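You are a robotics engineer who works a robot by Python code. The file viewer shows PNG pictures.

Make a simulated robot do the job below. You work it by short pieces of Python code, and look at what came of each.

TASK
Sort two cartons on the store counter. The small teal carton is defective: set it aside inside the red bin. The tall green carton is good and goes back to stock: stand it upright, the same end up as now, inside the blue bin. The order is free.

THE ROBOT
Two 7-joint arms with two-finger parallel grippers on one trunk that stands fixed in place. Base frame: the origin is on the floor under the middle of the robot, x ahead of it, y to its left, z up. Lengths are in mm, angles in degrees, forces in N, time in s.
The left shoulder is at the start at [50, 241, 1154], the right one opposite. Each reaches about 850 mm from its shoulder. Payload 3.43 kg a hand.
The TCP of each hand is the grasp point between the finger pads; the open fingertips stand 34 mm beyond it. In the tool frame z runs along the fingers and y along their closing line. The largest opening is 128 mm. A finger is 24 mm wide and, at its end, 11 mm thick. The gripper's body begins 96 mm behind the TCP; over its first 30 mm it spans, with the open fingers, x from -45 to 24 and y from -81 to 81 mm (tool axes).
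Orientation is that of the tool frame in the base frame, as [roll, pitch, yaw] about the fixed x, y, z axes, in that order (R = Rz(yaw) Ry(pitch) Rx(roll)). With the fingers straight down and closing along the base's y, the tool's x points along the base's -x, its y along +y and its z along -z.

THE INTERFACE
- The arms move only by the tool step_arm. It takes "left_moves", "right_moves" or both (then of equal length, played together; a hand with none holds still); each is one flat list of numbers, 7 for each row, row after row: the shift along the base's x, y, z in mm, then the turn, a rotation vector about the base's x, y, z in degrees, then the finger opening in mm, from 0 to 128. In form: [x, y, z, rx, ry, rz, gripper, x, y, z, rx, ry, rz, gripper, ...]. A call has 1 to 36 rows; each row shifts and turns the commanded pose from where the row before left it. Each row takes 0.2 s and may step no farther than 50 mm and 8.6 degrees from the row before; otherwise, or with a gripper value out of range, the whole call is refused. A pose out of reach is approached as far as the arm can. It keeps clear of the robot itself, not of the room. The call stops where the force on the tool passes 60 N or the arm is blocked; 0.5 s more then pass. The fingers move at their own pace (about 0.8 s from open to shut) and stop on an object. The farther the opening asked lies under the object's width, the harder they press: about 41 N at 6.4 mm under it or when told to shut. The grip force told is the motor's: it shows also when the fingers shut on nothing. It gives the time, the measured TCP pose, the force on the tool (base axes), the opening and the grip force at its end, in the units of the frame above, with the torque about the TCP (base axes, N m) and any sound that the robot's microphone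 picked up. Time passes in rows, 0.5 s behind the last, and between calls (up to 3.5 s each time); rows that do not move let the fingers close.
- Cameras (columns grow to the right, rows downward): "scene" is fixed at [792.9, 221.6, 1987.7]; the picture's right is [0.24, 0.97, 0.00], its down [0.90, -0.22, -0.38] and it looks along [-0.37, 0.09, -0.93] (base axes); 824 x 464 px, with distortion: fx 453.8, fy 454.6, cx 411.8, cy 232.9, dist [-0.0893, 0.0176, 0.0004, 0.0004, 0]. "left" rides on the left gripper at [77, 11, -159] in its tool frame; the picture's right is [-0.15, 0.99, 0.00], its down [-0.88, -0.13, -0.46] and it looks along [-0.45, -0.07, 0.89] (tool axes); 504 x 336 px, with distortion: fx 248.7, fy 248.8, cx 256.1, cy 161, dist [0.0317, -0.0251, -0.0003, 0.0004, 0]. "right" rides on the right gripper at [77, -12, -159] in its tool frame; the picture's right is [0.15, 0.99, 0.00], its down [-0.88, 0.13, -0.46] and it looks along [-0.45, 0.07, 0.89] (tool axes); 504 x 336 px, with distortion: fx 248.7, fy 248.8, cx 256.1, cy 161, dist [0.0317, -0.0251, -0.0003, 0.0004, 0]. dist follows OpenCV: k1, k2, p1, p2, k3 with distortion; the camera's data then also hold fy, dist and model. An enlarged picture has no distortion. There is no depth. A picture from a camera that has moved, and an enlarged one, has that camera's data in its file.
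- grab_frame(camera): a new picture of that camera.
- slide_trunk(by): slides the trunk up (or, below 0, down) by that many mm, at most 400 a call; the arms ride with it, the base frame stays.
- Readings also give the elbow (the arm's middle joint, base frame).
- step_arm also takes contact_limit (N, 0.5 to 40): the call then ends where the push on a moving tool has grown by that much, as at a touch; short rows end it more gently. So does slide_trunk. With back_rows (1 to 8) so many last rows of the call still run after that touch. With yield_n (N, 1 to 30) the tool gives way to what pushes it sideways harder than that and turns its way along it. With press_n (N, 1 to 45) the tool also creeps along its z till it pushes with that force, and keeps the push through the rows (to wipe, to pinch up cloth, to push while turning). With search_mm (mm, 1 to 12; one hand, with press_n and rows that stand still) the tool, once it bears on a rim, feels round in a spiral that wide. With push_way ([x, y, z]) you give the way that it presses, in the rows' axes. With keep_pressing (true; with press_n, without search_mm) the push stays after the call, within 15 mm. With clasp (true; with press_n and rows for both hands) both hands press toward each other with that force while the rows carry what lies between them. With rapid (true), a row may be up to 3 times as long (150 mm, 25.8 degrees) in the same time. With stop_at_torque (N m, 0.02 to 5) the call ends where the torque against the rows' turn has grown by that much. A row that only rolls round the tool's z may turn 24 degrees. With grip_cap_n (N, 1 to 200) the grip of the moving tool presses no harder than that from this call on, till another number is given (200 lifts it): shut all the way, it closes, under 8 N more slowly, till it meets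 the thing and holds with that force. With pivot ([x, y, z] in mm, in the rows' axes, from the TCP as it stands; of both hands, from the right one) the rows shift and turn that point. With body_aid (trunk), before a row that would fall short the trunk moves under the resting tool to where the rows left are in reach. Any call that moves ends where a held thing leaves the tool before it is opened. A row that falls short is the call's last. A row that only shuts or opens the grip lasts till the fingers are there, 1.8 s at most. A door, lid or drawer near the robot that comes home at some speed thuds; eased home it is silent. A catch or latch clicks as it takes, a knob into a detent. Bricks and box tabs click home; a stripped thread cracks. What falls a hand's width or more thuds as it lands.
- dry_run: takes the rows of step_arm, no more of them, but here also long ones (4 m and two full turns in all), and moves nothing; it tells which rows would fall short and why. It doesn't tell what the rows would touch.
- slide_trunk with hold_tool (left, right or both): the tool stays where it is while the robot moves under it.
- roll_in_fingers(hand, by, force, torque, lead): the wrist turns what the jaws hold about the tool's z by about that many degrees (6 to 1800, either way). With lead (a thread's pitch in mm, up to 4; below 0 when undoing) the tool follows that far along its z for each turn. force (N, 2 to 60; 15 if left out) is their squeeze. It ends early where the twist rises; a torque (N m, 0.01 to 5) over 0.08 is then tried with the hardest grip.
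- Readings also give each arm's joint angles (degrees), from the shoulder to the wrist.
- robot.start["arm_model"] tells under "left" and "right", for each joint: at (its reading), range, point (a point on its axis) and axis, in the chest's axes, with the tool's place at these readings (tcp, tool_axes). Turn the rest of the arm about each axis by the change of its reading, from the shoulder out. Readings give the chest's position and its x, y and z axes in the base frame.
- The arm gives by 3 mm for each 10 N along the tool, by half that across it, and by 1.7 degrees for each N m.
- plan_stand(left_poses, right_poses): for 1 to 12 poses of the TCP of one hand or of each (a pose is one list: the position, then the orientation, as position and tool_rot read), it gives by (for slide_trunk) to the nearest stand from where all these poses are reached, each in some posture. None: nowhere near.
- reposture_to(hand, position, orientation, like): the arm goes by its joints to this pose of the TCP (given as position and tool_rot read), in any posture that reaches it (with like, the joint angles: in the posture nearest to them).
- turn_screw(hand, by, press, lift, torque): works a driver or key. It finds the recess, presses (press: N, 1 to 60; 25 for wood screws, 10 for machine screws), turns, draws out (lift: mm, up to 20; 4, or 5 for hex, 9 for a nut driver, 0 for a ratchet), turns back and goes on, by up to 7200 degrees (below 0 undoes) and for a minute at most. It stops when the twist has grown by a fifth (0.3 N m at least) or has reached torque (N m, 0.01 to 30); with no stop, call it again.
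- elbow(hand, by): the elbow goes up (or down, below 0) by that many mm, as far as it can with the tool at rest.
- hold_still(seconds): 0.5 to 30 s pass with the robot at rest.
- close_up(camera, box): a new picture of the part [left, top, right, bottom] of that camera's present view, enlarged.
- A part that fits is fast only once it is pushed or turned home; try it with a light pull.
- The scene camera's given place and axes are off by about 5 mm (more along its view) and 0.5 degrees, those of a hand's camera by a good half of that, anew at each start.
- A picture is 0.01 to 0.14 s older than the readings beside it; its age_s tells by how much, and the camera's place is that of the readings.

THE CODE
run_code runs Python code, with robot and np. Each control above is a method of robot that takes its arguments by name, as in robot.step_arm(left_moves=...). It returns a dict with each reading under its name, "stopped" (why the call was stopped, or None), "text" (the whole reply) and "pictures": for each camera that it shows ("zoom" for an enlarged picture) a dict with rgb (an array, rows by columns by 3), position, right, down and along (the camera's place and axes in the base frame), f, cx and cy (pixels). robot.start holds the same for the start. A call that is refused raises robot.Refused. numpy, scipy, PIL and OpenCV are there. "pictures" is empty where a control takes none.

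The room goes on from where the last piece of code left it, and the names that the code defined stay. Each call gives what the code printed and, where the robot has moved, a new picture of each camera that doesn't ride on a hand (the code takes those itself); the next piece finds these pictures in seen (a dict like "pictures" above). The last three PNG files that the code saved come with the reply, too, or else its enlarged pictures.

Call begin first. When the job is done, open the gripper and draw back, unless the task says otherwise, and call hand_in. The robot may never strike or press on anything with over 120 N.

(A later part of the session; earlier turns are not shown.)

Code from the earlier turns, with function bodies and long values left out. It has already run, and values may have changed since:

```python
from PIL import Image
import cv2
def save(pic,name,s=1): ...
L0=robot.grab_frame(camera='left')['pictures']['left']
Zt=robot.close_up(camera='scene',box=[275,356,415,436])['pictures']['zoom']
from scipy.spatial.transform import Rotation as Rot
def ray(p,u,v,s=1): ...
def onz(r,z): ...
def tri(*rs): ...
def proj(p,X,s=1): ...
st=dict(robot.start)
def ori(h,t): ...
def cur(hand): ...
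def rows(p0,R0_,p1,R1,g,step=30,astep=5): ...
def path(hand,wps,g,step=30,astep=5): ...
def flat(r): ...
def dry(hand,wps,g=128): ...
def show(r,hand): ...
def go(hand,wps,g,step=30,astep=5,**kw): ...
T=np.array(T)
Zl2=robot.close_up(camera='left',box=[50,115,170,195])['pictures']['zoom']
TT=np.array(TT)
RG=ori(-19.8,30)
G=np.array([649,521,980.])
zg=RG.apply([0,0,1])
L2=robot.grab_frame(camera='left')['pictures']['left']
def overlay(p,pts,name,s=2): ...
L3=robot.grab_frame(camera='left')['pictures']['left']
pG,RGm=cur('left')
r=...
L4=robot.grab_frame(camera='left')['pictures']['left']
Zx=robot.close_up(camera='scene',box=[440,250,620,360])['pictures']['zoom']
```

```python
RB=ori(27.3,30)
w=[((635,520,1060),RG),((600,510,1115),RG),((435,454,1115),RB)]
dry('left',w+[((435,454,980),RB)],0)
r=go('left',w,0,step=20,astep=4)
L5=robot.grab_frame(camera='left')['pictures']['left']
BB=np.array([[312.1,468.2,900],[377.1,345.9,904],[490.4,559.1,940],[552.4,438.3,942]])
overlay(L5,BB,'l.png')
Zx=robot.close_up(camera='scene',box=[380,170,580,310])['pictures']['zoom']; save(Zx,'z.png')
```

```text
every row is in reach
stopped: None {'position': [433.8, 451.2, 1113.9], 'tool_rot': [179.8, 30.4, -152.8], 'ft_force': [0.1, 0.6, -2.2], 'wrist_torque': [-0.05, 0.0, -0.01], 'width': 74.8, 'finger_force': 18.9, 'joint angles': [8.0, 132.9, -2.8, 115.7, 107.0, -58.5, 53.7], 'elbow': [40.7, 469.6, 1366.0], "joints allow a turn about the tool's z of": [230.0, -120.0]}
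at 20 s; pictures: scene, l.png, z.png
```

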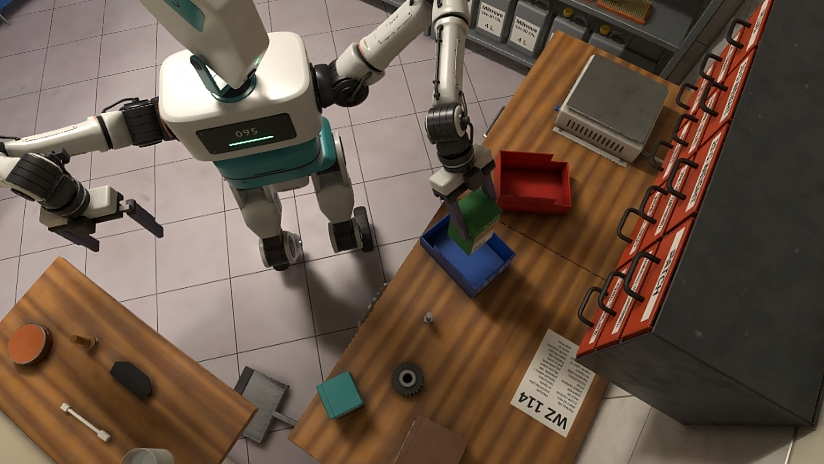

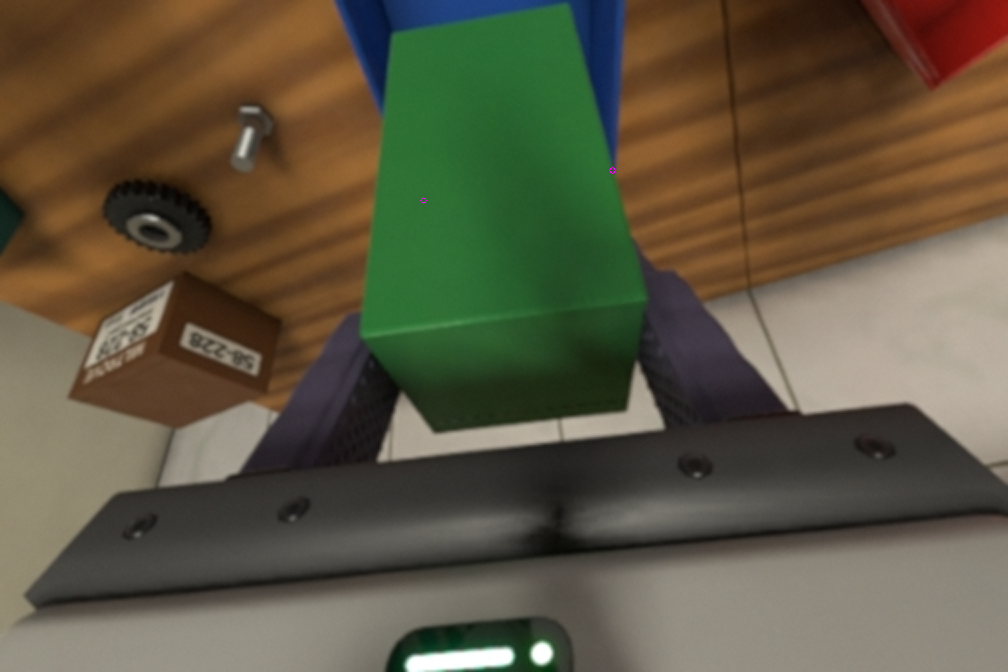

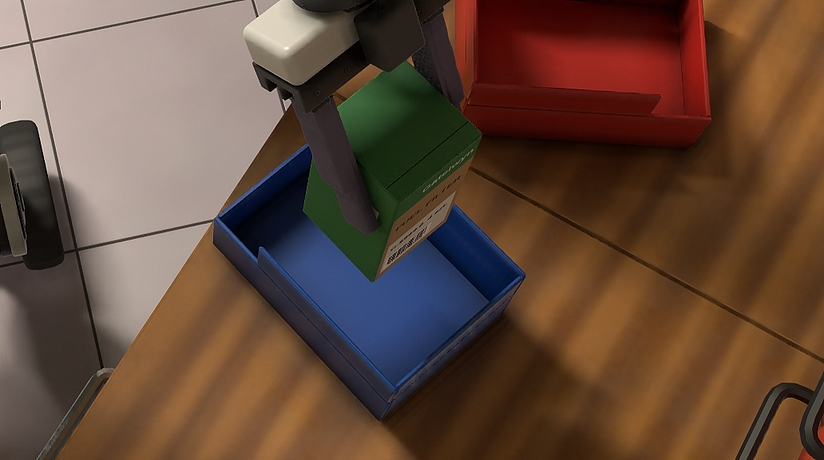

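```python
Zred=robot.close_up(camera='scene',box=[470,135,600,225])['pictures']['zoom']; save(Zred,'zred.png')
r=go('left',[((433,453,1000),RB)],0,step=10,contact_limit=5)
if not r['stopped']:
    r=go('left',[((433,453,977),RB)],0,step=1.5,contact_limit=3)
r=robot.hold_still(seconds=0.6);st.update(r);show(r,'left')
L6=robot.grab_frame(camera='left')['pictures']['left'];overlay(L6,BB,'l.png')
Zx=robot.close_up(camera='scene',box=[380,170,580,310])['pictures']['zoom']; save(Zx,'z.png')
```

```text
stopped: None {'position': [433.6, 455.4, 1000.2], 'tool_rot': [-179.8, 29.9, -152.7], 'ft_force': [0.6, 0.7, -2.2], 'wrist_torque': [-0.01, 0.01, -0.01], 'width': 74.8, 'finger_force': 19.6, 'joint angles': [-1.7, 128.3, -10.8, 123.3, 86.4, -45.1, 69.8], 'elbow': [76.7, 488.6, 1342.3], "joints allow a turn about the tool's z of": [240.0, -100.0]}
stopped: stopped in row 14 (left hand): the force on the tool changed by as much as was asked; the commanded pose now lies on the row's line, as far along as the tool got {'position': [433.0, 451.8, 984.6], 'tool_rot': [-179.9, 29.8, -152.7], 'ft_force': [-0.1, 0.8, -0.2], 'wrist_torque': [0.03, 0.03, 0.01], 'width': 74.8, 'finger_force': 19.4, 'joint angles': [-4.1, 127.3, -10.8, 124.0, 82.4, -44.3, 73.2], 'elbow': [82.2, 489.2, 1338.8], "joints allow a turn about the tool's z of": [240.0, -100.0]}
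stopped: None {'position': [432.9, 451.8, 984.6], 'tool_rot': [-179.9, 29.8, -152.7], 'ft_force': [-0.2, -0.4, -0.3], 'mean force': [-0.11, -0.1, 0.14], 'wrist_torque': [0.03, 0.02, 0.03], 'width': 74.8, 'finger_force': 19.3, 'joint angles': [-4.1, 127.3, -10.8, 124.0, 82.4, -44.3, 73.2], 'elbow': [82.2, 489.2, 1338.8]}
at 29 s; pictures: scene, zred.png, l.png, z.png
```

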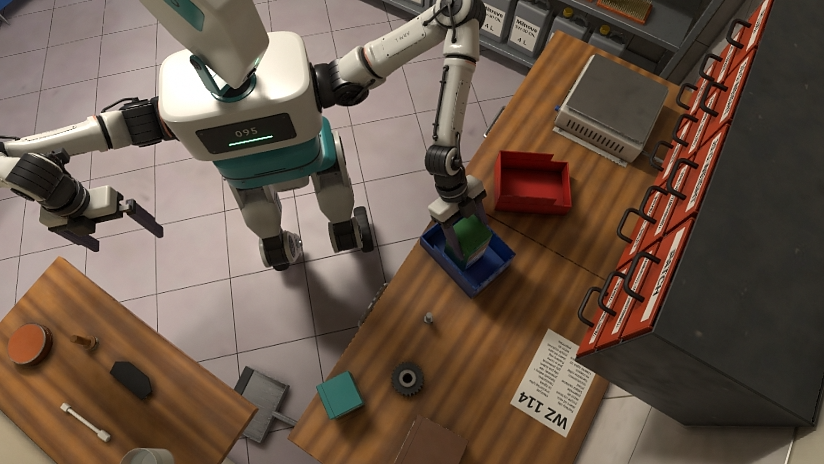

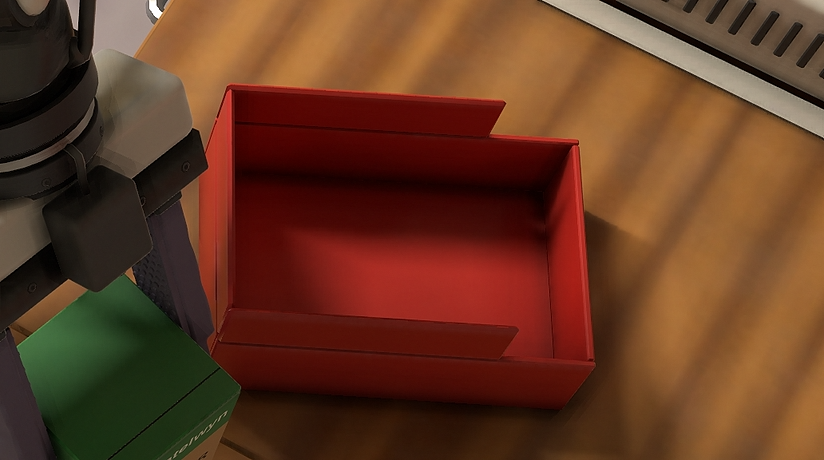

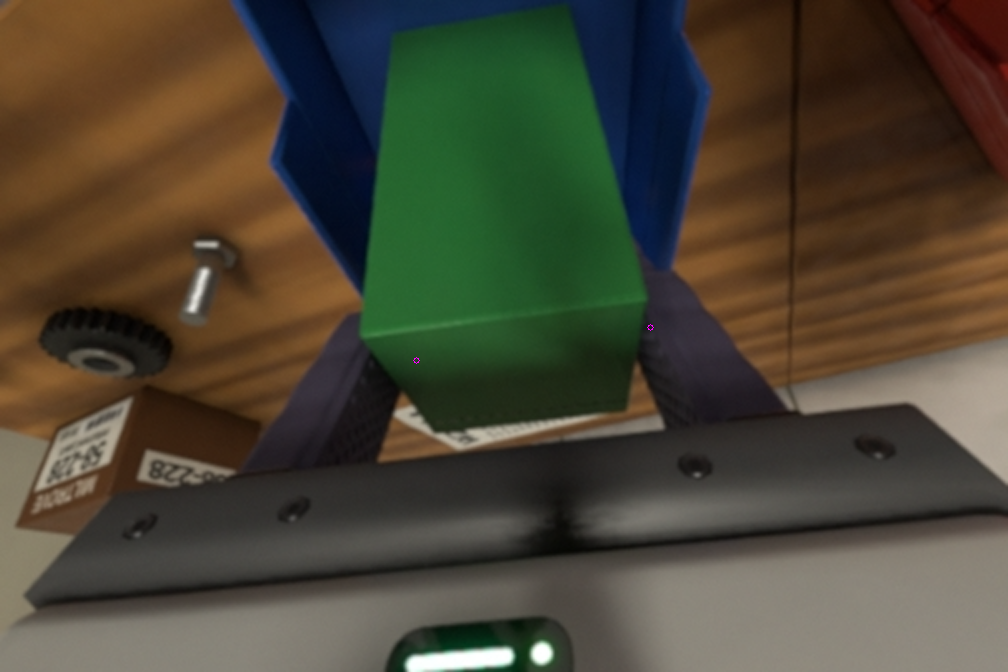

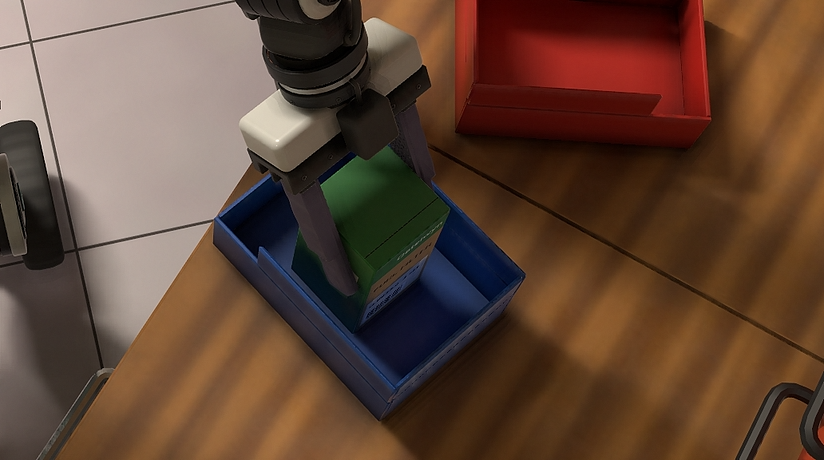

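```python
r=robot.step_arm(left_moves=[0,0,0,0,0,0,98]*4);st.update(r);show(r,'left')
p,R=cur('left')
r=go('left',[(p+[-15,-8,90],RB)],98,step=10,contact_limit=6)
if not r['stopped']: r=go('left',[((420,440,1130),RB)],128,step=20)
L7=robot.grab_frame(camera='left')['pictures']['left'];overlay(L7,BB,'l.png')
Zx=robot.close_up(camera='scene',box=[380,170,580,310])['pictures']['zoom']; save(Zx,'z.png')
RR=np.array([onz(ray(Zred,230,86),941),onz(ray(Zred,229,310),941),onz(ray(Zred,595,362),907),onz(ray(Zred,579,141),907)])
print(RR,RR.mean(0))
print(tri(ray(Zred,229,310),ray(L5,933,88,2)),tri(ray(Zred,595,362),ray(L0,826,124,2)),tri(ray(Zred,229,310),ray(L0,586,84,2)))
```

```text
stopped: None {'position': [433.0, 451.8, 984.6], 'tool_rot': [-179.9, 29.8, -152.7], 'ft_force': [0.4, 0.1, -0.5], 'mean force': [0.03, 0.29, 0.01], 'wrist_torque': [-0.05, -0.03, 0.02], 'width': 97.9, 'finger_force': 0.1, 'joint angles': [-4.1, 127.3, -10.8, 124.0, 82.4, -44.3, 73.2], 'elbow': [82.2, 489.2, 1338.8], "joints allow a turn about the tool's z of": [240.0, -100.0]}
stopped: None {'position': [417.4, 443.8, 1075.0], 'tool_rot': [-179.8, 29.9, -152.6], 'ft_force': [0.2, -0.1, -0.1], 'wrist_torque': [-0.02, 0.0, 0.03], 'width': 97.9, 'finger_force': 0.0, 'joint angles': [9.6, 131.7, -8.4, 122.8, 100.9, -53.8, 59.6], 'elbow': [36.9, 474.1, 1359.7], "joints allow a turn about the tool's z of": [230.0, -120.0]}
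stopped: None {'position': [420.1, 441.4, 1130.4], 'tool_rot': [179.6, 30.3, -153.0], 'ft_force': [-0.1, -0.5, -0.7], 'wrist_torque': [0.01, 0.02, 0.01], 'width': 128.1, 'finger_force': 0.0, 'joint angles': [11.5, 131.5, -0.9, 117.5, 107.2, -63.2, 54.6], 'elbow': [30.6, 473.2, 1357.6], "joints allow a turn about the tool's z of": [230.0, -120.0]}
[[199.3 612.7 941. ]
 [327.6 570.5 941. ]
 [387.4 759.6 907. ]
 [259.1 800.6 907. ]] [293.4 685.8 924. ]
(array([ 356.7,  550. , 1059.4]), array([26.5, 26.5])) (array([384.5, 765.5, 901.3]), array([2.8, 2.8])) (array([323.6, 571.2, 933.3]), array([2., 2.]))
at 36 s; pictures: scene, l.png, z.png
```

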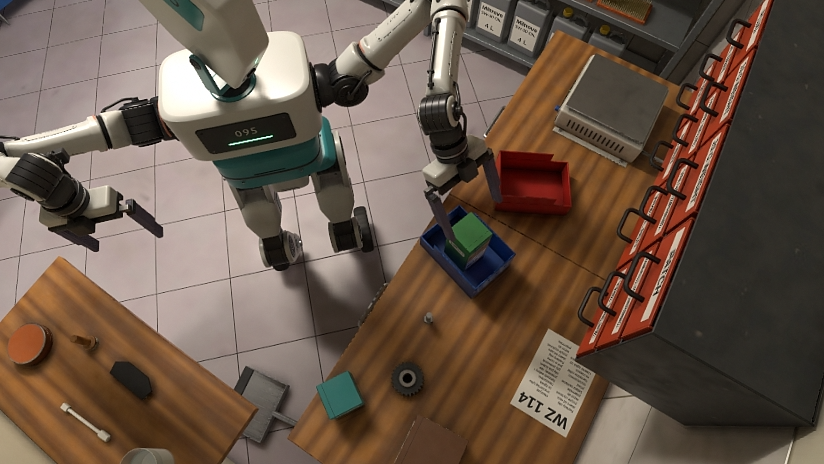

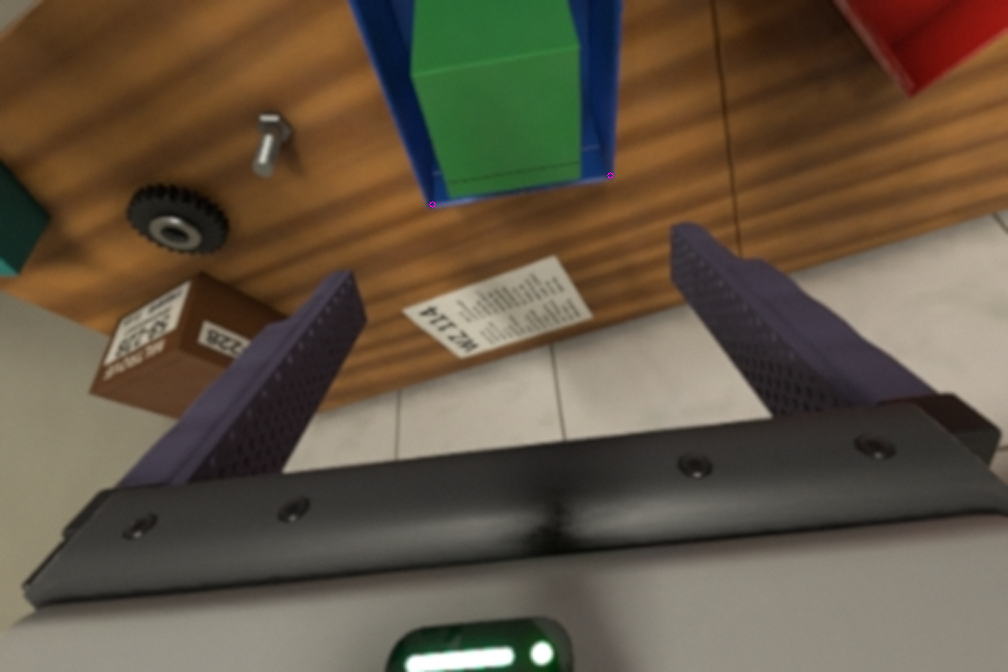

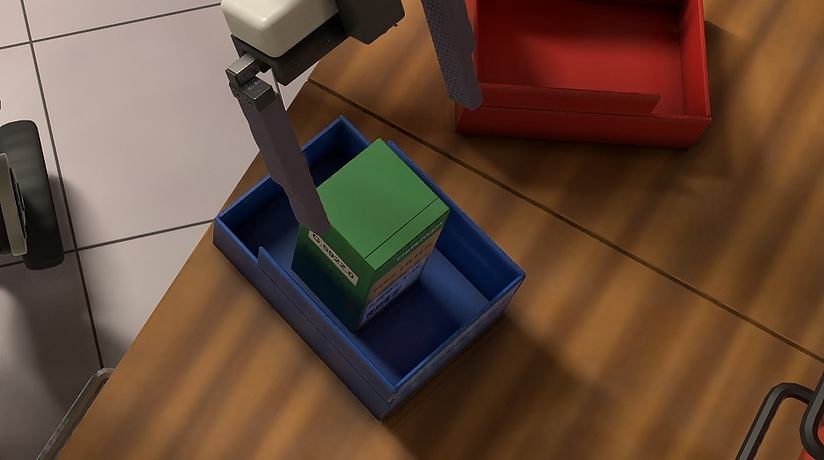

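```python
C=np.array([710.7,75.6,905.]);D=np.array([293,686,909.])
for t in (25,30,35,40):
    RT=ori(13.3,t);z=RT.apply([0,0,1]);RR_=ori(-18,t)
    print('---',t)
    dry('left',[((560,200,1130),RT),(C-150*z,RT),(C-75*z,RT),(C,RT),(C+[0,0,40],RT),((620,120,1100),RT),((480,400,1120),ori(0,t)),((293,686,1110),RR_),(D,RR_)])
```

```text
--- 25
left hand would fall short: row 3, 4, 5, 6, 7, 8, 9, 10 (row 3: joint 1, 2 at its end (1 is at the shoulder); short by 74.0 mm and 0.0 degrees; another posture of the arm reaches the last pose; with body_aid the robot looks for a place from which the rows are in reach)
--- 30
left hand would fall short: row 3, 4, 5, 6, 7, 8, 9, 10 (row 3: joint 1, 2 at its end (1 is at the shoulder); short by 61.0 mm and 0.0 degrees; another posture of the arm reaches the last pose; with body_aid the robot looks for a place from which the rows are in reach)
--- 35
left hand would fall short: row 3, 4, 5, 6, 7, 8, 9, 10 (row 3: joint 1, 2 at its end (1 is at the shoulder); short by 49.0 mm and 0.0 degrees; another posture of the arm reaches the last pose; with body_aid the robot looks for a place from which the rows are in reach)
--- 40
left hand would fall short: row 3, 4, 5, 6, 7, 8, 9, 10 (row 3: joint 1, 2 at its end (1 is at the shoulder); short by 43.0 mm and 0.0 degrees; another posture of the arm reaches the last pose; with body_aid the robot looks for a place from which the rows are in reach)
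at 36 s; pictures: scene
```

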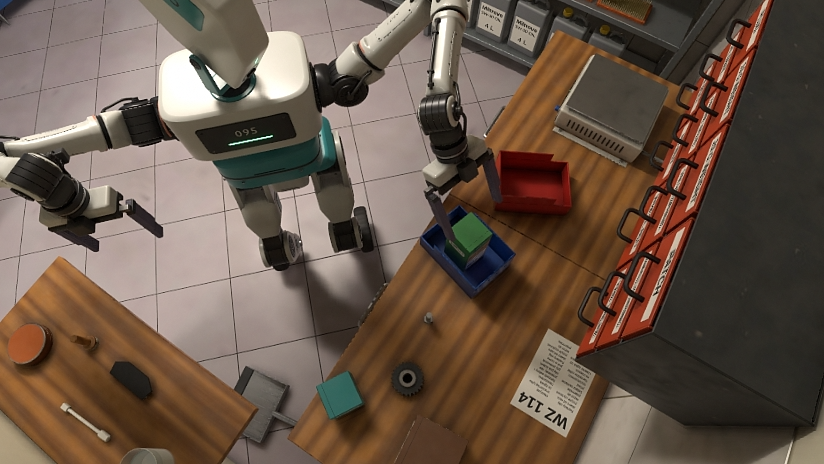

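```python
from scipy.optimize import least_squares
M=robot.start['arm_model']['left'];chest=np.array([0,0,1153.])
def fk(q):
    R=np.eye(3);t=np.zeros(3);pts=[]
    for i in range(7):
        a=np.array(M['axis'][i]);a=a/np.linalg.norm(a);pt=np.array(M['point'][i])
        pts.append(R@pt+t+chest)
        Ri=Rot.from_rotvec(a*np.radians(q[i]-M['at'][i])).as_matrix()
        t=R@(pt-Ri@pt)+t;R=R@Ri
    return R@np.array(M['tcp'])+t+chest,Rot.from_matrix(R@np.array(M['tool_axes']).T),np.array(pts)
q0=np.array(st['left_joint angles']);print(fk(q0)[0],fk(q0)[1].as_euler('xyz',degrees=True),fk(q0)[2][3],st['left_position'])
lo,hi=np.array(M['range']).T
def ik(p,R,qs,w=0.02):
    def f(q):
        a,b,_=fk(q);return np.r_[a-p,(b*R.inv()).as_rotvec(degrees=True)*4,w*(q-qs)]
    s=least_squares(f,np.clip(qs,lo+3,hi-3),bounds=(lo+2,hi-2));return s.x,np.linalg.norm(s.fun[:6])
RT=ori(13.3,30);RR_=ori(-18,30)
qs=np.array([110,30,80,90,60,-80,100.])
for n,p,R in [('mid',(560,200,1130),RT),('pre',C-75*RT.apply([0,0,1]),RT),('C',C,RT),('via',(480,400,1120),ori(0,30)),('overred',(293,686,1110),RR_),('D',D,RR_)]:
    q,e=ik(np.array(p,float),R,qs);print(n,q,round(e,1),'elbow',fk(q)[2][3])
for tgt in [(560,200,1180),(520,250,1200),(500,300,1200)]:
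    q,e=ik(np.array(tgt,float),RT,qs);print(tgt,q,e)
    for s in np.linspace(0,1,7):
        a,b,P=fk(q0+(q-q0)*s);print('  ',a,'elbow',P[3],'wrist',P[5])
```

```text
[ 420.3  441.8 1127.7] [ 179.6   30.3 -152.9] [  28.7  473.5 1358. ] [420.1, 441.4, 1130.4]
mid [168.   33.5 145.  142.  -51.  -48.1 170. ] 286.0 elbow [ 118.4  421.9 1396.2]
pre [109.9 -21.  145.   41.9  56.4  56.3 170. ] 100.6 elbow [ 331.6  140.8 1237.3]
C [101.6 -21.  145.   40.2  57.5  44.4 170. ] 80.6 elbow [ 340.7  140.8 1196.2]
via [168.   13.9 145.  136.5 -33.  -28.8 170. ] 150.3 elbow [ 128.   326.7 1441.2]
overred [168.   21.3 108.8 122.9 -71.6 -32.7 170. ] 179.3 elbow [ 114.9  371.3 1427.4]
D [168.   48.  115.6 110.8 -77.4 -20.2 170. ] 108.2 elbow [  98.8  483.5 1341.1]
(560, 200, 1180) [168.   24.  145.  142.  -49.6 -53.1 170. ] 304.4251922876638
   [ 420.3  441.8 1127.7] elbow [  28.7  473.5 1358. ] wrist [ 315.1  386.  1331.4]
   [ 387.2  379.8 1448.4] elbow [ -15.5  522.1 1268.3] wrist [ 153.   351.4 1449.6]
   [  30.   396.6 1631. ] elbow [  15.3  548.2 1185.2] wrist [ -63.1  371.6 1415.6]
   [-318.3  514.6 1391.8] elbow [  97.1  548.1 1159. ] wrist [-166.3  424.8 1235.1]
   [-227.2  626.8  969.7] elbow [ 175.6  519.2 1211.4] wrist [ -78.8  467.  1059.7]
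   [194.  584.3 850.4] elbow [ 193.1  461.2 1319.1] wrist [ 107.4  459.4 1030.9]
   [ 454.2  365.5 1065.8] elbow [ 123.9  378.  1421.9] wrist [ 232.3  391.6 1141.8]
(520, 250, 1200) [168.   16.9 145.  142.  -42.2 -51.3 170. ] 274.7472033350826
   [ 420.3  441.8 1127.7] elbow [  28.7  473.5 1358. ] wrist [ 315.1  386.  1331.4]
   [ 389.3  376.6 1443.5] elbow [ -12.   524.7 1263.6] wrist [ 154.4  355.  1447.7]
   [  41.   398.7 1626.6] elbow [  26.8  549.8 1179.5] wrist [ -58.1  380.6 1413.1]
   [-297.2  527.5 1400.3] elbow [ 116.1  544.6 1158.9] wrist [-154.5  438.  1235. ]
   [-208.8  649.1  996.7] elbow [ 195.9  506.8 1221.2] wrist [ -61.4  479.2 1068.2]
   [198.9 609.9 879.9] elbow [ 206.4  437.3 1336.1] wrist [ 121.5  464.6 1049. ]
   [ 457.4  389.5 1077.7] elbow [ 127.   342.3 1436.4] wrist [ 236.2  387.1 1159.9]
(500, 300, 1200) [164.2 -21.  145.   95.9  41.6  59.6 152.3] 24.931206944435324
   [ 420.3  441.8 1127.7] elbow [  28.7  473.5 1358. ] wrist [ 315.1  386.  1331.4]
   [ 393.4  347.5 1494.4] elbow [   8.5  536.8 1238.7] wrist [ 167.9  406.5 1457.9]
   [ -17.7  447.  1654.1] elbow [  87.9  549.4 1148.4] wrist [ -21.2  499.9 1424.2]
   [-262.4  678.  1337.8] elbow [ 211.2  506.7 1153.1] wrist [ -52.6  610.5 1253.4]
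   [  5.6 777.2 997. ] elbow [ 288.8  412.6 1253.4] wrist [ 128.4  644.3 1148.4]
   [ 399.8  608.8 1022.3] elbow [ 260.6  282.2 1377.6] wrist [ 342.7  536.4 1239.6]
   [ 505.6  315.9 1204.2] elbow [ 145.7  140.8 1430.9] wrist [ 396.6  305.6 1413.3]
at 36 s; pictures: none, as the robot has not moved
```

```python
rng=np.random.default_rng(0)
def sols(p,R,n=40):
    out=[]
    for _ in range(n):
        q,e=ik(np.array(p,float),R,rng.uniform(lo,hi),0.002)
        if e<1: out.append(q)
    return sorted(out,key=lambda q:q[0])
for n,p,R in [('C',C,RT),('D',D,RR_)]:
    print(n)
    for q in sols(p,R): print(q,fk(q)[2][3])
```

```text
C
[ 62.4 -21.    0.2  44.  -24.3 -81.2  27.7] [ 315.8  130.2 1036.8]
[  62.4  -21.     0.2   44.   155.7   81.2 -152.3] [ 315.8  130.2 1036.8]
[ 62.8 -16.7 -10.6  44.  -14.1 -82.7  32. ] [ 322.2  148.6 1035.5]
[ 62.9 -16.3 -11.5  44.  -13.2 -82.8  32.4] [ 322.7  150.2 1035.5]
[ 65.4  -9.6 -29.   44.    3.9 -83.4  39.8] [ 333.7  179.7 1042.6]
[ 65.7  -9.2 -30.4  44.    5.2 -83.3  40.3] [ 334.6  181.9 1043.6]
[ 69.9  -3.9 -46.8  44.   21.1 -81.7  47.1] [ 344.2  205.3 1060. ]
[ 72.7  -1.7 -55.6  44.   29.5 -80.2  50.4] [ 348.6  215.3 1071.6]
[ 75.1  -0.3 -62.6  44.   36.1 -78.6  52.9] [ 351.8  221.9 1082.1]
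[  80.7    1.7  -77.7   44.  -130.    74.4 -122.5] [ 357.   231.  1106.8]
[ 85.1   2.2 -89.1  44.   60.3 -70.6  60.3] [ 359.4  233.3 1126.7]
[  88.2    2.1  -97.1   44.  -112.4   67.7 -118.2] [ 360.2  232.6 1140.7]
[  92.2    1.2 -107.7   44.  -102.6   63.7 -116.8] [ 360.3  228.5 1159.1]
[  92.3    1.2 -107.8   44.    77.5  -63.6   63.2] [ 360.3  228.5 1159.2]
[  93.4    0.8 -110.7   44.    80.3  -62.5   63.5] [ 360.1  226.8 1164.1]
[  97.1   -1.  -121.1   44.   -89.5   58.2 -116.1] [ 358.5  218.6 1180.9]
[  97.7   -1.4 -123.    44.   -87.7   57.4 -116.2] [ 358.1  216.8 1183.7]
[ 100.7   -3.7 -132.4   44.   -77.8   53.6 -116.8] [ 355.5  206.3 1197. ]
[ 104.1   -7.6 -145.    44.   116.5  -48.6   61. ] [ 350.5  189.  1211.6]
D
[-64.  138.6 -72.5  77.7  84.3  82.   45.9] [ 250.1  460.7 1243.9]
[-60.8  64.5  71.4  77.7 100.9 -77.9 -56. ] [ -48.3  529.1 1090.6]
[ -50.8  135.1  -68.5   77.7 -109.1  -71.7 -131.7] [ 214.6  473.1 1277.9]
[-50.  134.9 -68.3  77.7  70.1  71.1  48.5] [ 212.1  473.9 1279.6]
[-46.6  62.1  67.4  77.7 -87.7  84.8 124.9] [ -38.2  523.8 1058.9]
[ -26.5  127.9  -64.2   77.7 -136.1  -56.4 -120.9] [ 136.4  496.7 1306.9]
[-26.2  57.4  64.1  77.7  78.2 -96.4 -56.1] [  -9.   512.1 1013. ]
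[ -16.    54.6   63.7   77.7   69.9 -102.6  -57.9] [ 13.1 504.3 992.1]
[ -15.6   54.5   63.7   77.7 -110.4  102.9  122. ] [ 14.2 504.  991.3]
[ -14.2  124.4  -63.8   77.7 -151.   -51.5 -112.7] [  98.   507.1 1306.1]
[  -5.3  122.   -64.3   77.7 -162.   -49.3 -106.1] [  72.5  513.6 1300.5]
[  -5.3  122.   -64.3   77.7 -162.   -49.3 -106.1] [  72.5  513.6 1300.5]
[  -5.3  122.   -64.3   77.7 -162.   -49.3 -106.1] [  72.5  513.6 1300.5]
[   0.6   49.7   65.    77.7   54.  -112.9  -63.6] [ 60.5 489.3 966.5]
[   0.8   49.7   65.    77.7   53.9 -113.   -63.7] [ 60.9 489.2 966.4]
[   0.8   49.7   65.    77.7   53.9 -113.   -63.7] [ 60.9 489.2 966.4]
[   0.8   49.7   65.    77.7 -126.1  113.   116.3] [ 61.  489.2 966.3]
[ 15.  117.5 -67.9  77.7  -5.8  48.   89. ] [  24.6  524.7 1277.3]
[ 18.  116.9 -68.7  77.7  -9.   48.2  91. ] [  18.7  525.9 1273.1]
[ 58.4 112.6 -83.6  77.7 -43.2  56.1 111.2] [ -34.6  535.  1207.6]
[ 59.1 112.5 -83.8  77.7 -43.6  56.3 111.4] [ -35.1  535.1 1206.5]
[ 70.  112.3 -88.6  77.7 -50.6  59.4 114.8] [ -42.8  535.6 1187.4]
[ 74.7 112.3 -90.7  77.7 -53.5  60.9 116.1] [ -45.5  535.6 1178.9]
[ 76.5  36.1  91.5  77.7 126.1 113.   54.3] [ 282.   439.9 1096.6]
[ 77.5 112.3 -91.9  77.7 -55.2  61.8 116.9] [ -46.8  535.6 1173.9]
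[ 83.3  36.4  94.5  77.7 118.1 108.2  51.1] [ 286.   441.  1123.8]
[101.3  38.5 102.1  77.7  98.9  94.   46.3] [ 276.9  449.3 1194.2]
[102.2  38.6 102.4  77.7  98.   93.3  46.2] [ 275.7  449.9 1197.6]
[107.   39.5 104.3  77.7  93.2  89.4  45.8] [ 268.3  453.3 1214.7]
[118.9  42.2 108.5  77.7  81.4  79.7  46.2] [ 243.   463.3 1252.4]
[ 128.5  117.  -111.4   77.7   95.4  -82.3  -55.3] [ -42.5  525.9 1070. ]
[129.4  44.9 111.6  77.7  70.8  71.6  48.3] [ 214.2  473.2 1278.2]
[ 130.8  117.4 -112.    77.7  -86.    83.4  124.8] [ -40.6  524.9 1065. ]
[133.   46.  112.5  77.7  67.   69.   49.4] [ 203.   476.9 1285.3]
at 36 s; pictures: none, as the robot has not moved
```

```python
for tgt,R,qs in [((560,250,1200),RT,[115,50,-85,100,80,-80,60]),((520,330,1200),RT,[110,60,-85,110,80,-80,50]),((480,400,1180),RT,[100,70,-85,110,80,-80,50])]:
    q,e=ik(np.array(tgt,float),R,np.array(qs,float));print(tgt,q,e)
    for s in np.linspace(0,1,7):
        a,b,P=fk(q0+(q-q0)*s);print('  ',a,b.apply([0,0,10]),'elbow',P[3],'wrist',P[5])
```

```text
(560, 250, 1200) [120.8  40.6 -87.6  87.4  86.4 -98.2  58. ] 0.0045874861320317215
   [ 420.3  441.8 1127.7] [ 4.5  2.4 -8.6] elbow [  28.7  473.5 1358. ] wrist [ 315.1  386.  1331.4]
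   [ 409.8  494.7 1114.4] [ 4.9  1.1 -8.6] elbow [   0.9  521.3 1277.9] wrist [ 294.1  468.5 1318.4]
   [ 429.2  491.9 1080.2] [ 5.1 -0.6 -8.6] elbow [  24.2  547.2 1199.7] wrist [ 310.   505.8 1283.4]
   [ 473.2  442.2 1062.6] [ 4.8 -2.  -8.5] elbow [  88.1  549.4 1151.8] wrist [ 360.5  490.2 1264.3]
   [ 518.9  368.7 1078.5] [ 4.3 -2.5 -8.7] elbow [ 168.1  528.5 1151.8] wrist [ 418.2  426.7 1283.9]
   [ 549.4  298.3 1125.8] [ 4.1 -1.4 -9. ] elbow [ 234.5  486.6 1200.1] wrist [ 451.5  330.8 1338. ]
   [ 560.  250. 1200.] [ 4.9  1.2 -8.7] elbow [ 262.9  427.7 1280.9] wrist [ 445.2  222.9 1404.4]
(520, 330, 1200) [ 120.9   54.8  -84.    95.6   86.5 -101.4   51.7] 0.0044966831150543484
   [ 420.3  441.8 1127.7] [ 4.5  2.4 -8.6] elbow [  28.7  473.5 1358. ] wrist [ 315.1  386.  1331.4]
   [ 401.9  494.7 1122. ] [ 4.8  1.5 -8.6] elbow [  -4.8  515.5 1288. ] wrist [ 288.2  459.7 1325.8]
   [ 408.7  501.7 1096. ] [ 5.   0.1 -8.7] elbow [   5.5  541.9 1216.8] wrist [ 290.9  498.3 1300.4]
   [ 439.7  470.6 1080.4] [ 4.9 -1.1 -8.7] elbow [  52.8  551.4 1167.9] wrist [ 324.3  496.1 1284.6]
   [ 478.1  418.9 1092.1] [ 4.6 -1.6 -8.7] elbow [ 119.2  544.  1157.4] wrist [ 369.6  455.8 1298.4]
   [ 507.8  366.8 1133.1] [ 4.5 -0.8 -8.9] elbow [ 180.9  520.5 1189.4] wrist [ 402.   386.7 1343.1]
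   [ 520.  330. 1200.] [ 4.9  1.2 -8.7] elbow [ 216.3  482.9 1254.9] wrist [ 405.2  302.9 1404.4]
(480, 400, 1180) [ 116.4   68.5  -77.9  102.6   85.4 -103.1   44.6] 0.004080948962001444
   [ 420.3  441.8 1127.7] [ 4.5  2.4 -8.6] elbow [  28.7  473.5 1358. ] wrist [ 315.1  386.  1331.4]
   [ 396.1  494.6 1128.5] [ 4.7  1.9 -8.6] elbow [  -8.4  509.3 1298.5] wrist [ 284.6  450.4 1331.7]
   [ 391.3  511.1 1109.6] [ 4.9  0.9 -8.7] elbow [ -10.3  534.7 1234.9] wrist [ 276.1  488.8 1314.3]
   [ 408.4  497.3 1094.3] [ 4.9 -0.  -8.7] elbow [  19.7  548.7 1185. ] wrist [ 292.8  497.6 1300. ]
   [ 437.2  465.2 1098.4] [ 4.8 -0.5 -8.8] elbow [  70.2  551.  1162.4] wrist [ 324.3  477.3 1305.3]
   [ 464.5  428.8 1127.2] [ 4.7 -0.2 -8.8] elbow [ 124.8  542.  1173.4] wrist [ 353.4  433.1 1335.5]
   [ 480.  400. 1180.] [ 4.9  1.2 -8.7] elbow [ 166.3  522.3 1215.6] wrist [ 365.2  372.9 1384.4]
at 36 s; pictures: none, as the robot has not moved
```

```python
r=go('left',[((440,420,1220),RT)],128)
q0=np.array(st['left_joint angles'])
q,e=ik(np.array([530,300,1190.]),RT,np.array([120,50,-85,95,85,-100,52.]));print(q,e)
zs=[]
for s in np.linspace(0,1,9):
    a,b,P=fk(q0+(q-q0)*s);print('  ',a,'elbow',P[3]);zs.append(a[2])
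if min(zs)>1100:
    r=robot.reposture_to(hand='left',position=[530,300,1190],orientation=[float(x) for x in RT.as_euler('xyz',degrees=True)],like=[float(x) for x in q]);st.update(r);show(r,'left')
    z=RT.apply([0,0,1])
    dry('left',[((600,120,1100),RT),(C-150*z,RT),(C-75*z,RT),(C,RT),(C+[0,0,40],RT),((620,120,1100),RT),((480,400,1130),ori(0,30)),((293,686,1110),RR_),(D,RR_)])
```

```text
stopped: None {'position': [440.3, 419.6, 1219.2], 'tool_rot': [-179.9, 29.8, -166.5], 'ft_force': [0.5, 0.4, 0.1], 'wrist_torque': [0.0, 0.01, 0.02], 'width': 128.1, 'finger_force': 0.1, 'joint angles': [7.5, 131.6, 13.2, 102.3, 119.7, -73.2, 32.8], 'elbow': [43.9, 468.5, 1364.2], "joints allow a turn about the tool's z of": [210.0, -150.0]}
[ 119.6   50.9  -84.7   95.7   86.  -100.1   55.8] 0.0005958115826473195
   [ 440.4  419.4 1217.3] elbow [  42.   470.  1362.9]
   [ 412.6  484.6 1202.7] elbow [   9.1  505.3 1311.3]
   [ 401.9  514.3 1167. ] elbow [   2.3  531.1 1253.6]
   [ 413.   509.8 1129. ] elbow [  21.4  546.7 1201.5]
   [ 439.9  478.3 1103.6] elbow [  61.6  551.3 1165.4]
   [ 472.1  430.4 1098. ] elbow [ 113.6  545.2 1152.7]
   [ 500.4  378.2 1112.4] elbow [ 166.5  528.8 1166.2]
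   [ 520.1  332.3 1143.6] elbow [ 209.1  503.1 1203.7]
   [ 530.  300. 1190.] elbow [ 232.4  469.3 1258.8]
at 37 s; pictures: scene
```

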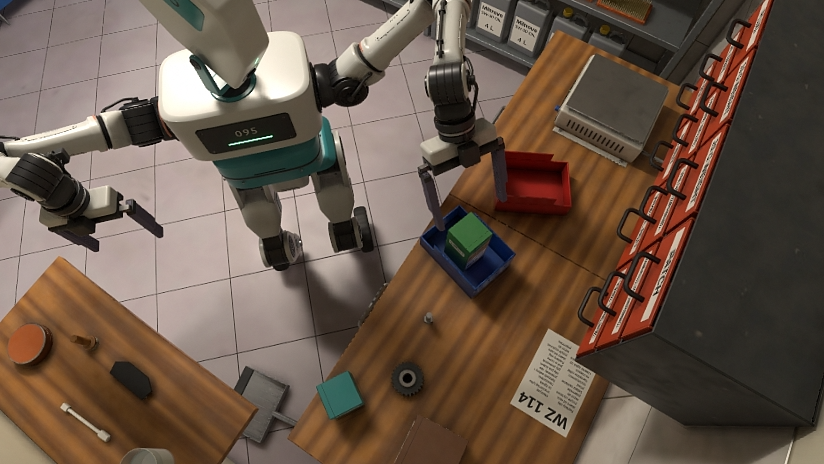

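```python
try:
    r=robot.reposture_to(hand='left',position=[530,300,1190],orientation=[float(x) for x in RT.as_euler('xyz',degrees=True)],like=[float(x) for x in q]);st.update(r);show(r,'left')
    z=RT.apply([0,0,1])
    dry('left',[((600,120,1100),RT),(C-150*z,RT),(C-75*z,RT),(C,RT),(C+[0,0,40],RT),((620,120,1100),RT),((480,400,1130),ori(0,30)),((293,686,1110),RR_),(D,RR_)])
except robot.Refused as ex: print('refused',ex)
```

```text
stopped: None {'position': [528.9, 300.4, 1189.3], 'tool_rot': [179.9, 29.8, -166.8], 'ft_force': [0.0, 0.9, 0.3], 'wrist_torque': [0.02, 0.01, 0.0], 'width': 128.1, 'finger_force': 0.1, 'joint angles': [116.5, 50.6, -80.6, 95.6, 84.2, -102.2, 55.5], 'elbow': [241.5, 468.1, 1254.3]}
every row is in reach
at 41 s; pictures: scene
```

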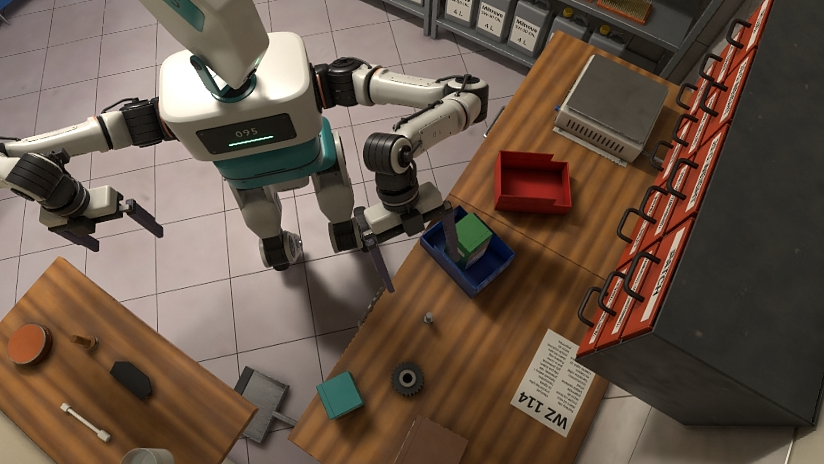

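```python
z=RT.apply([0,0,1])
r=go('left',[((600,120,1100),RT),(C-150*z,RT),(C-85*z,RT)],128,step=25)
L8=robot.grab_frame(camera='left')['pictures']['left'];overlay(L8,np.vstack([TT,C]),'l.png')
Zx=robot.close_up(camera='scene',box=[260,310,460,440])['pictures']['zoom']; save(Zx,'z.png')
```

```text
stopped: None {'position': [669.4, 66.0, 978.8], 'tool_rot': [-179.9, 30.2, -166.7], 'ft_force': [0.0, 0.4, -0.2], 'wrist_torque': [-0.01, 0.02, 0.0], 'width': 128.1, 'finger_force': 0.0, 'joint angles': [94.6, 8.5, -92.6, 61.8, 66.9, -79.0, 69.2], 'elbow': [359.5, 266.5, 1177.2], "joints allow a turn about the tool's z of": [240.0, -140.0]}
at 45 s; pictures: scene, l.png, z.png
```

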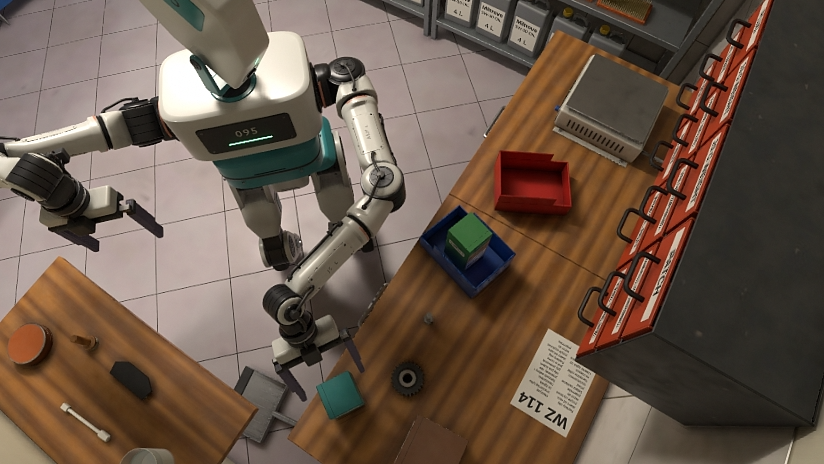

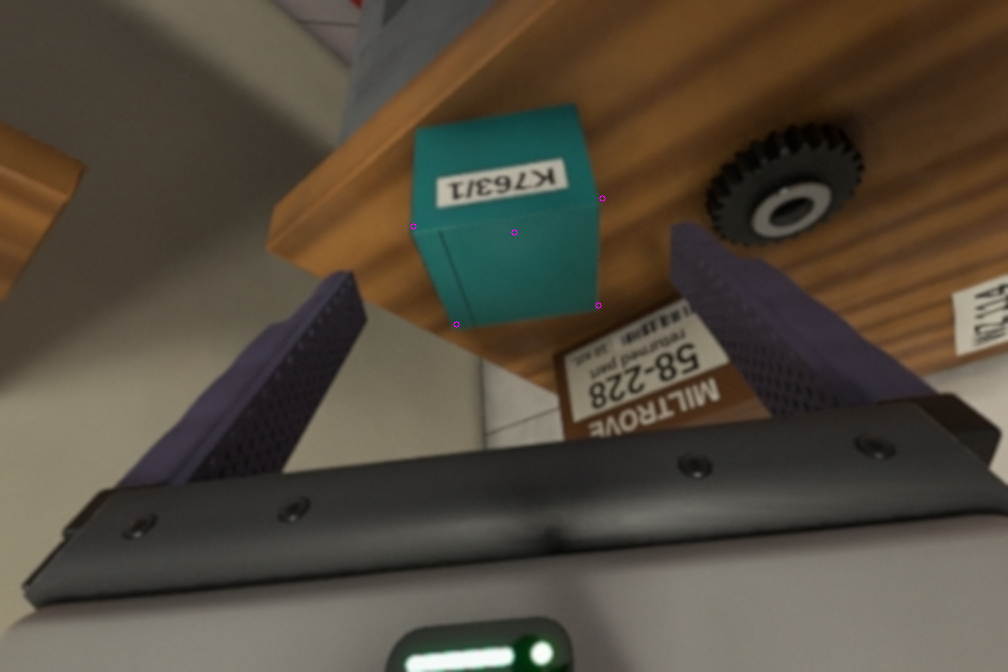

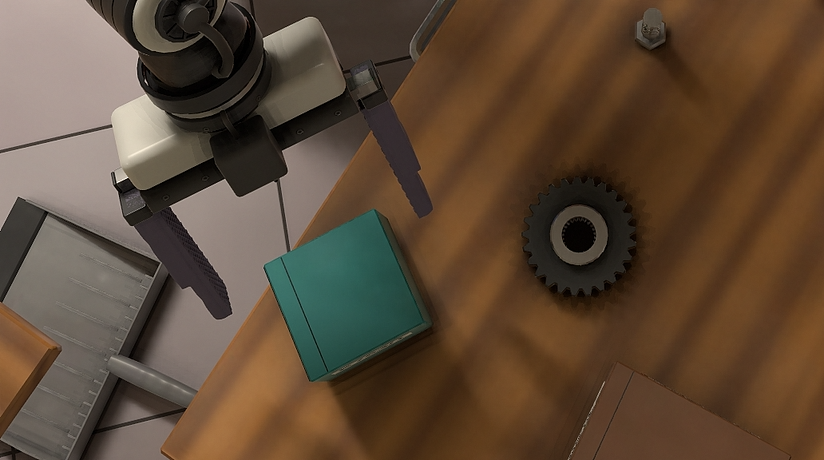

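```python
C=np.array([712,74.5,905.])
r=go('left',[(C,RT)],112,step=10,contact_limit=6)
if not r['stopped']:
    r=robot.step_arm(left_moves=[0,0,0,0,0,0,0]*5,grip_cap_n=20);st.update(r);show(r,'left')
    pC,RCm=cur('left')
    if 70<st['left_width']<85:
        r=go('left',[(pC+[0,0,30],RCm)],0,step=6)
        r=robot.hold_still(seconds=0.6);st.update(r);show(r,'left')
L9=robot.grab_frame(camera='left')['pictures']['left'];save(L9,'l.png',2)
Zx=robot.close_up(camera='scene',box=[260,310,460,440])['pictures']['zoom']; save(Zx,'z.png')
```

```text
stopped: None {'position': [711.7, 75.2, 905.4], 'tool_rot': [-179.9, 30.2, -166.7], 'ft_force': [0.1, 0.4, 0.8], 'wrist_torque': [-0.02, 0.01, 0.0], 'width': 112.9, 'finger_force': 0.0, 'joint angles': [87.3, 1.8, -95.2, 43.3, 65.7, -68.2, 61.3], 'elbow': [359.4, 229.9, 1139.9], "joints allow a turn about the tool's z of": [230.0, -110.0]}
stopped: None {'position': [711.6, 72.9, 904.8], 'tool_rot': [-179.9, 30.2, -166.7], 'ft_force': [-1.0, 0.3, -0.3], 'mean force': [-0.1, -0.11, 0.12], 'wrist_torque': [-0.02, -0.01, -0.02], 'width': 78.8, 'finger_force': 17.8, 'joint angles': [87.3, 1.7, -95.2, 43.3, 65.7, -68.2, 61.4], 'elbow': [358.8, 229.6, 1140.2], "joints allow a turn about the tool's z of": [230.0, -110.0]}
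stopped: None {'position': [712.6, 73.7, 936.1], 'tool_rot': [-179.8, 30.2, -166.6], 'ft_force': [-0.1, 1.0, 0.5], 'wrist_torque': [-0.07, 0.02, -0.01], 'width': 78.9, 'finger_force': 14.0, 'joint angles': [89.8, 2.2, -93.5, 44.2, 66.4, -71.0, 60.3], 'elbow': [364.0, 232.8, 1151.6], "joints allow a turn about the tool's z of": [230.0, -110.0]}
stopped: None {'position': [712.6, 73.7, 936.1], 'tool_rot': [-179.8, 30.2, -166.6], 'ft_force': [0.8, 1.1, -1.3], 'mean force': [-0.36, 0.3, 0.02], 'wrist_torque': [-0.03, 0.01, 0.02], 'width': 78.5, 'finger_force': 18.7, 'joint angles': [89.8, 2.2, -93.4, 44.2, 66.4, -71.0, 60.3], 'elbow': [364.0, 232.8, 1151.6]}
at 54 s; pictures: scene, l.png, z.png
```

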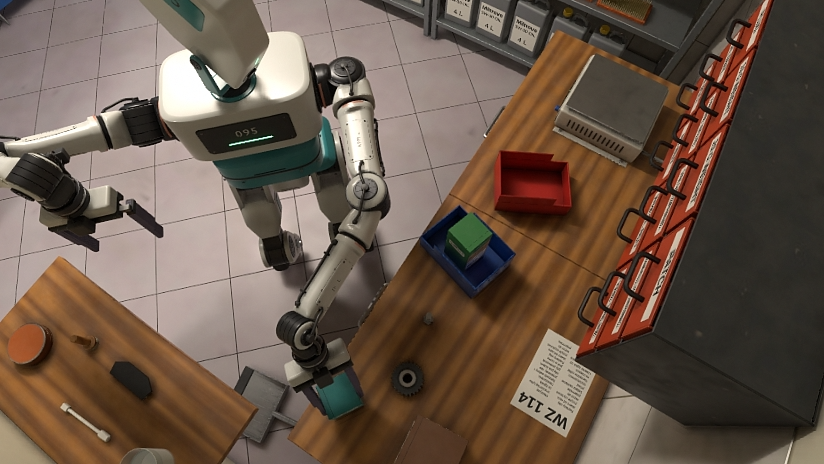

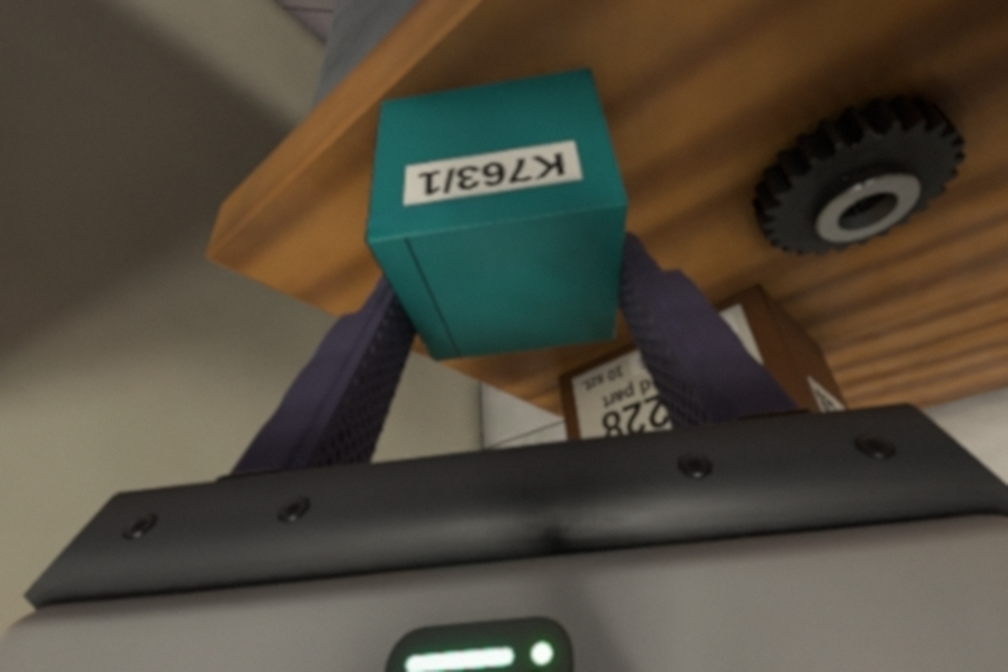

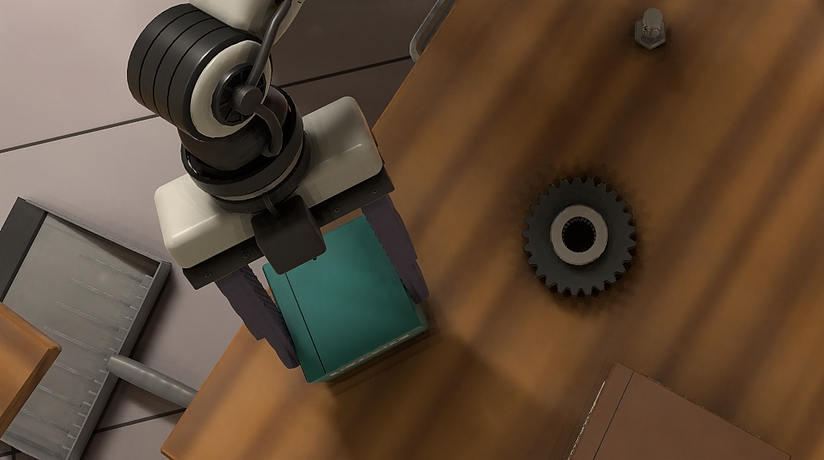

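```python
overlay(L9,np.vstack([TT,TT+[0,0,31],TT-[0,0,77]]),'l.png')
print(proj(L9,TT,2),proj(L9,TT+[0,0,31],2))
for a,b in [((308,382),(437,359)),((420,326),(614,336)),((263,265),(368,240))]:
    print(tri(ray(Zx,*a),ray(L9,*b,2)))
print(r['text'])
Zy=robot.close_up(camera='scene',box=[290,350,400,430])['pictures']['zoom']; save(Zy,'z.png')
```

```text
[[637.5 199.9]
 [621.7 337.1]
 [438.6 360.8]
 [371.3 239.2]] [[662.6 285.3]
 [637.2 405.5]
 [437.9 429.3]
 [361.9 326.5]]
(array([756.9,  44.8, 929.8]), array([0.9, 0.9]))
(array([740.9, 119.7, 928.7]), array([0.5, 0.5]))
(array([680.7,  27.4, 931.4]), array([0.2, 0.2]))
clock: 53.6
left_position: [712.6, 73.7, 936.1]
left_tool_rot: [-179.8, 30.2, -166.6]
left_ft_force: [0.8, 1.1, -1.3]
left_mean force: [-0.36, 0.3, 0.02]
left_wrist_torque: [-0.03, 0.01, 0.02]
left_width: 78.5
left_finger_force: 18.7
left_joint angles: [89.8, 2.2, -93.4, 44.2, 66.4, -71.0, 60.3]
left_elbow: [364.0, 232.8, 1151.6]
right_position: [331.5, -280.2, 1169.9]
right_tool_rot: [-179.9, 0.0, -180.0]
right_ft_force: [-0.3, -0.8, 0.1]
right_mean force: [0.24, 0.3, 0.18]
right_wrist_torque: [-0.03, 0.01, -0.04]
right_width: 127.9
right_finger_force: 0.1
right_joint angles: [135.9, 60.0, -94.9, 110.9, -54.4, 113.2, -122.6]
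right_elbow: [169.1, -498.5, 1276.2]
trunk travel left (down, up): [-326.0, 75.0]
chest position: [0.8, 0.5, 1153.3]
chest axes: [[1.0, 0.0, 0.0], [0.0, 1.0, 0.0], [0.0, 0.0, 1.0]]
at 54 s; pictures: l.png, z.png
```

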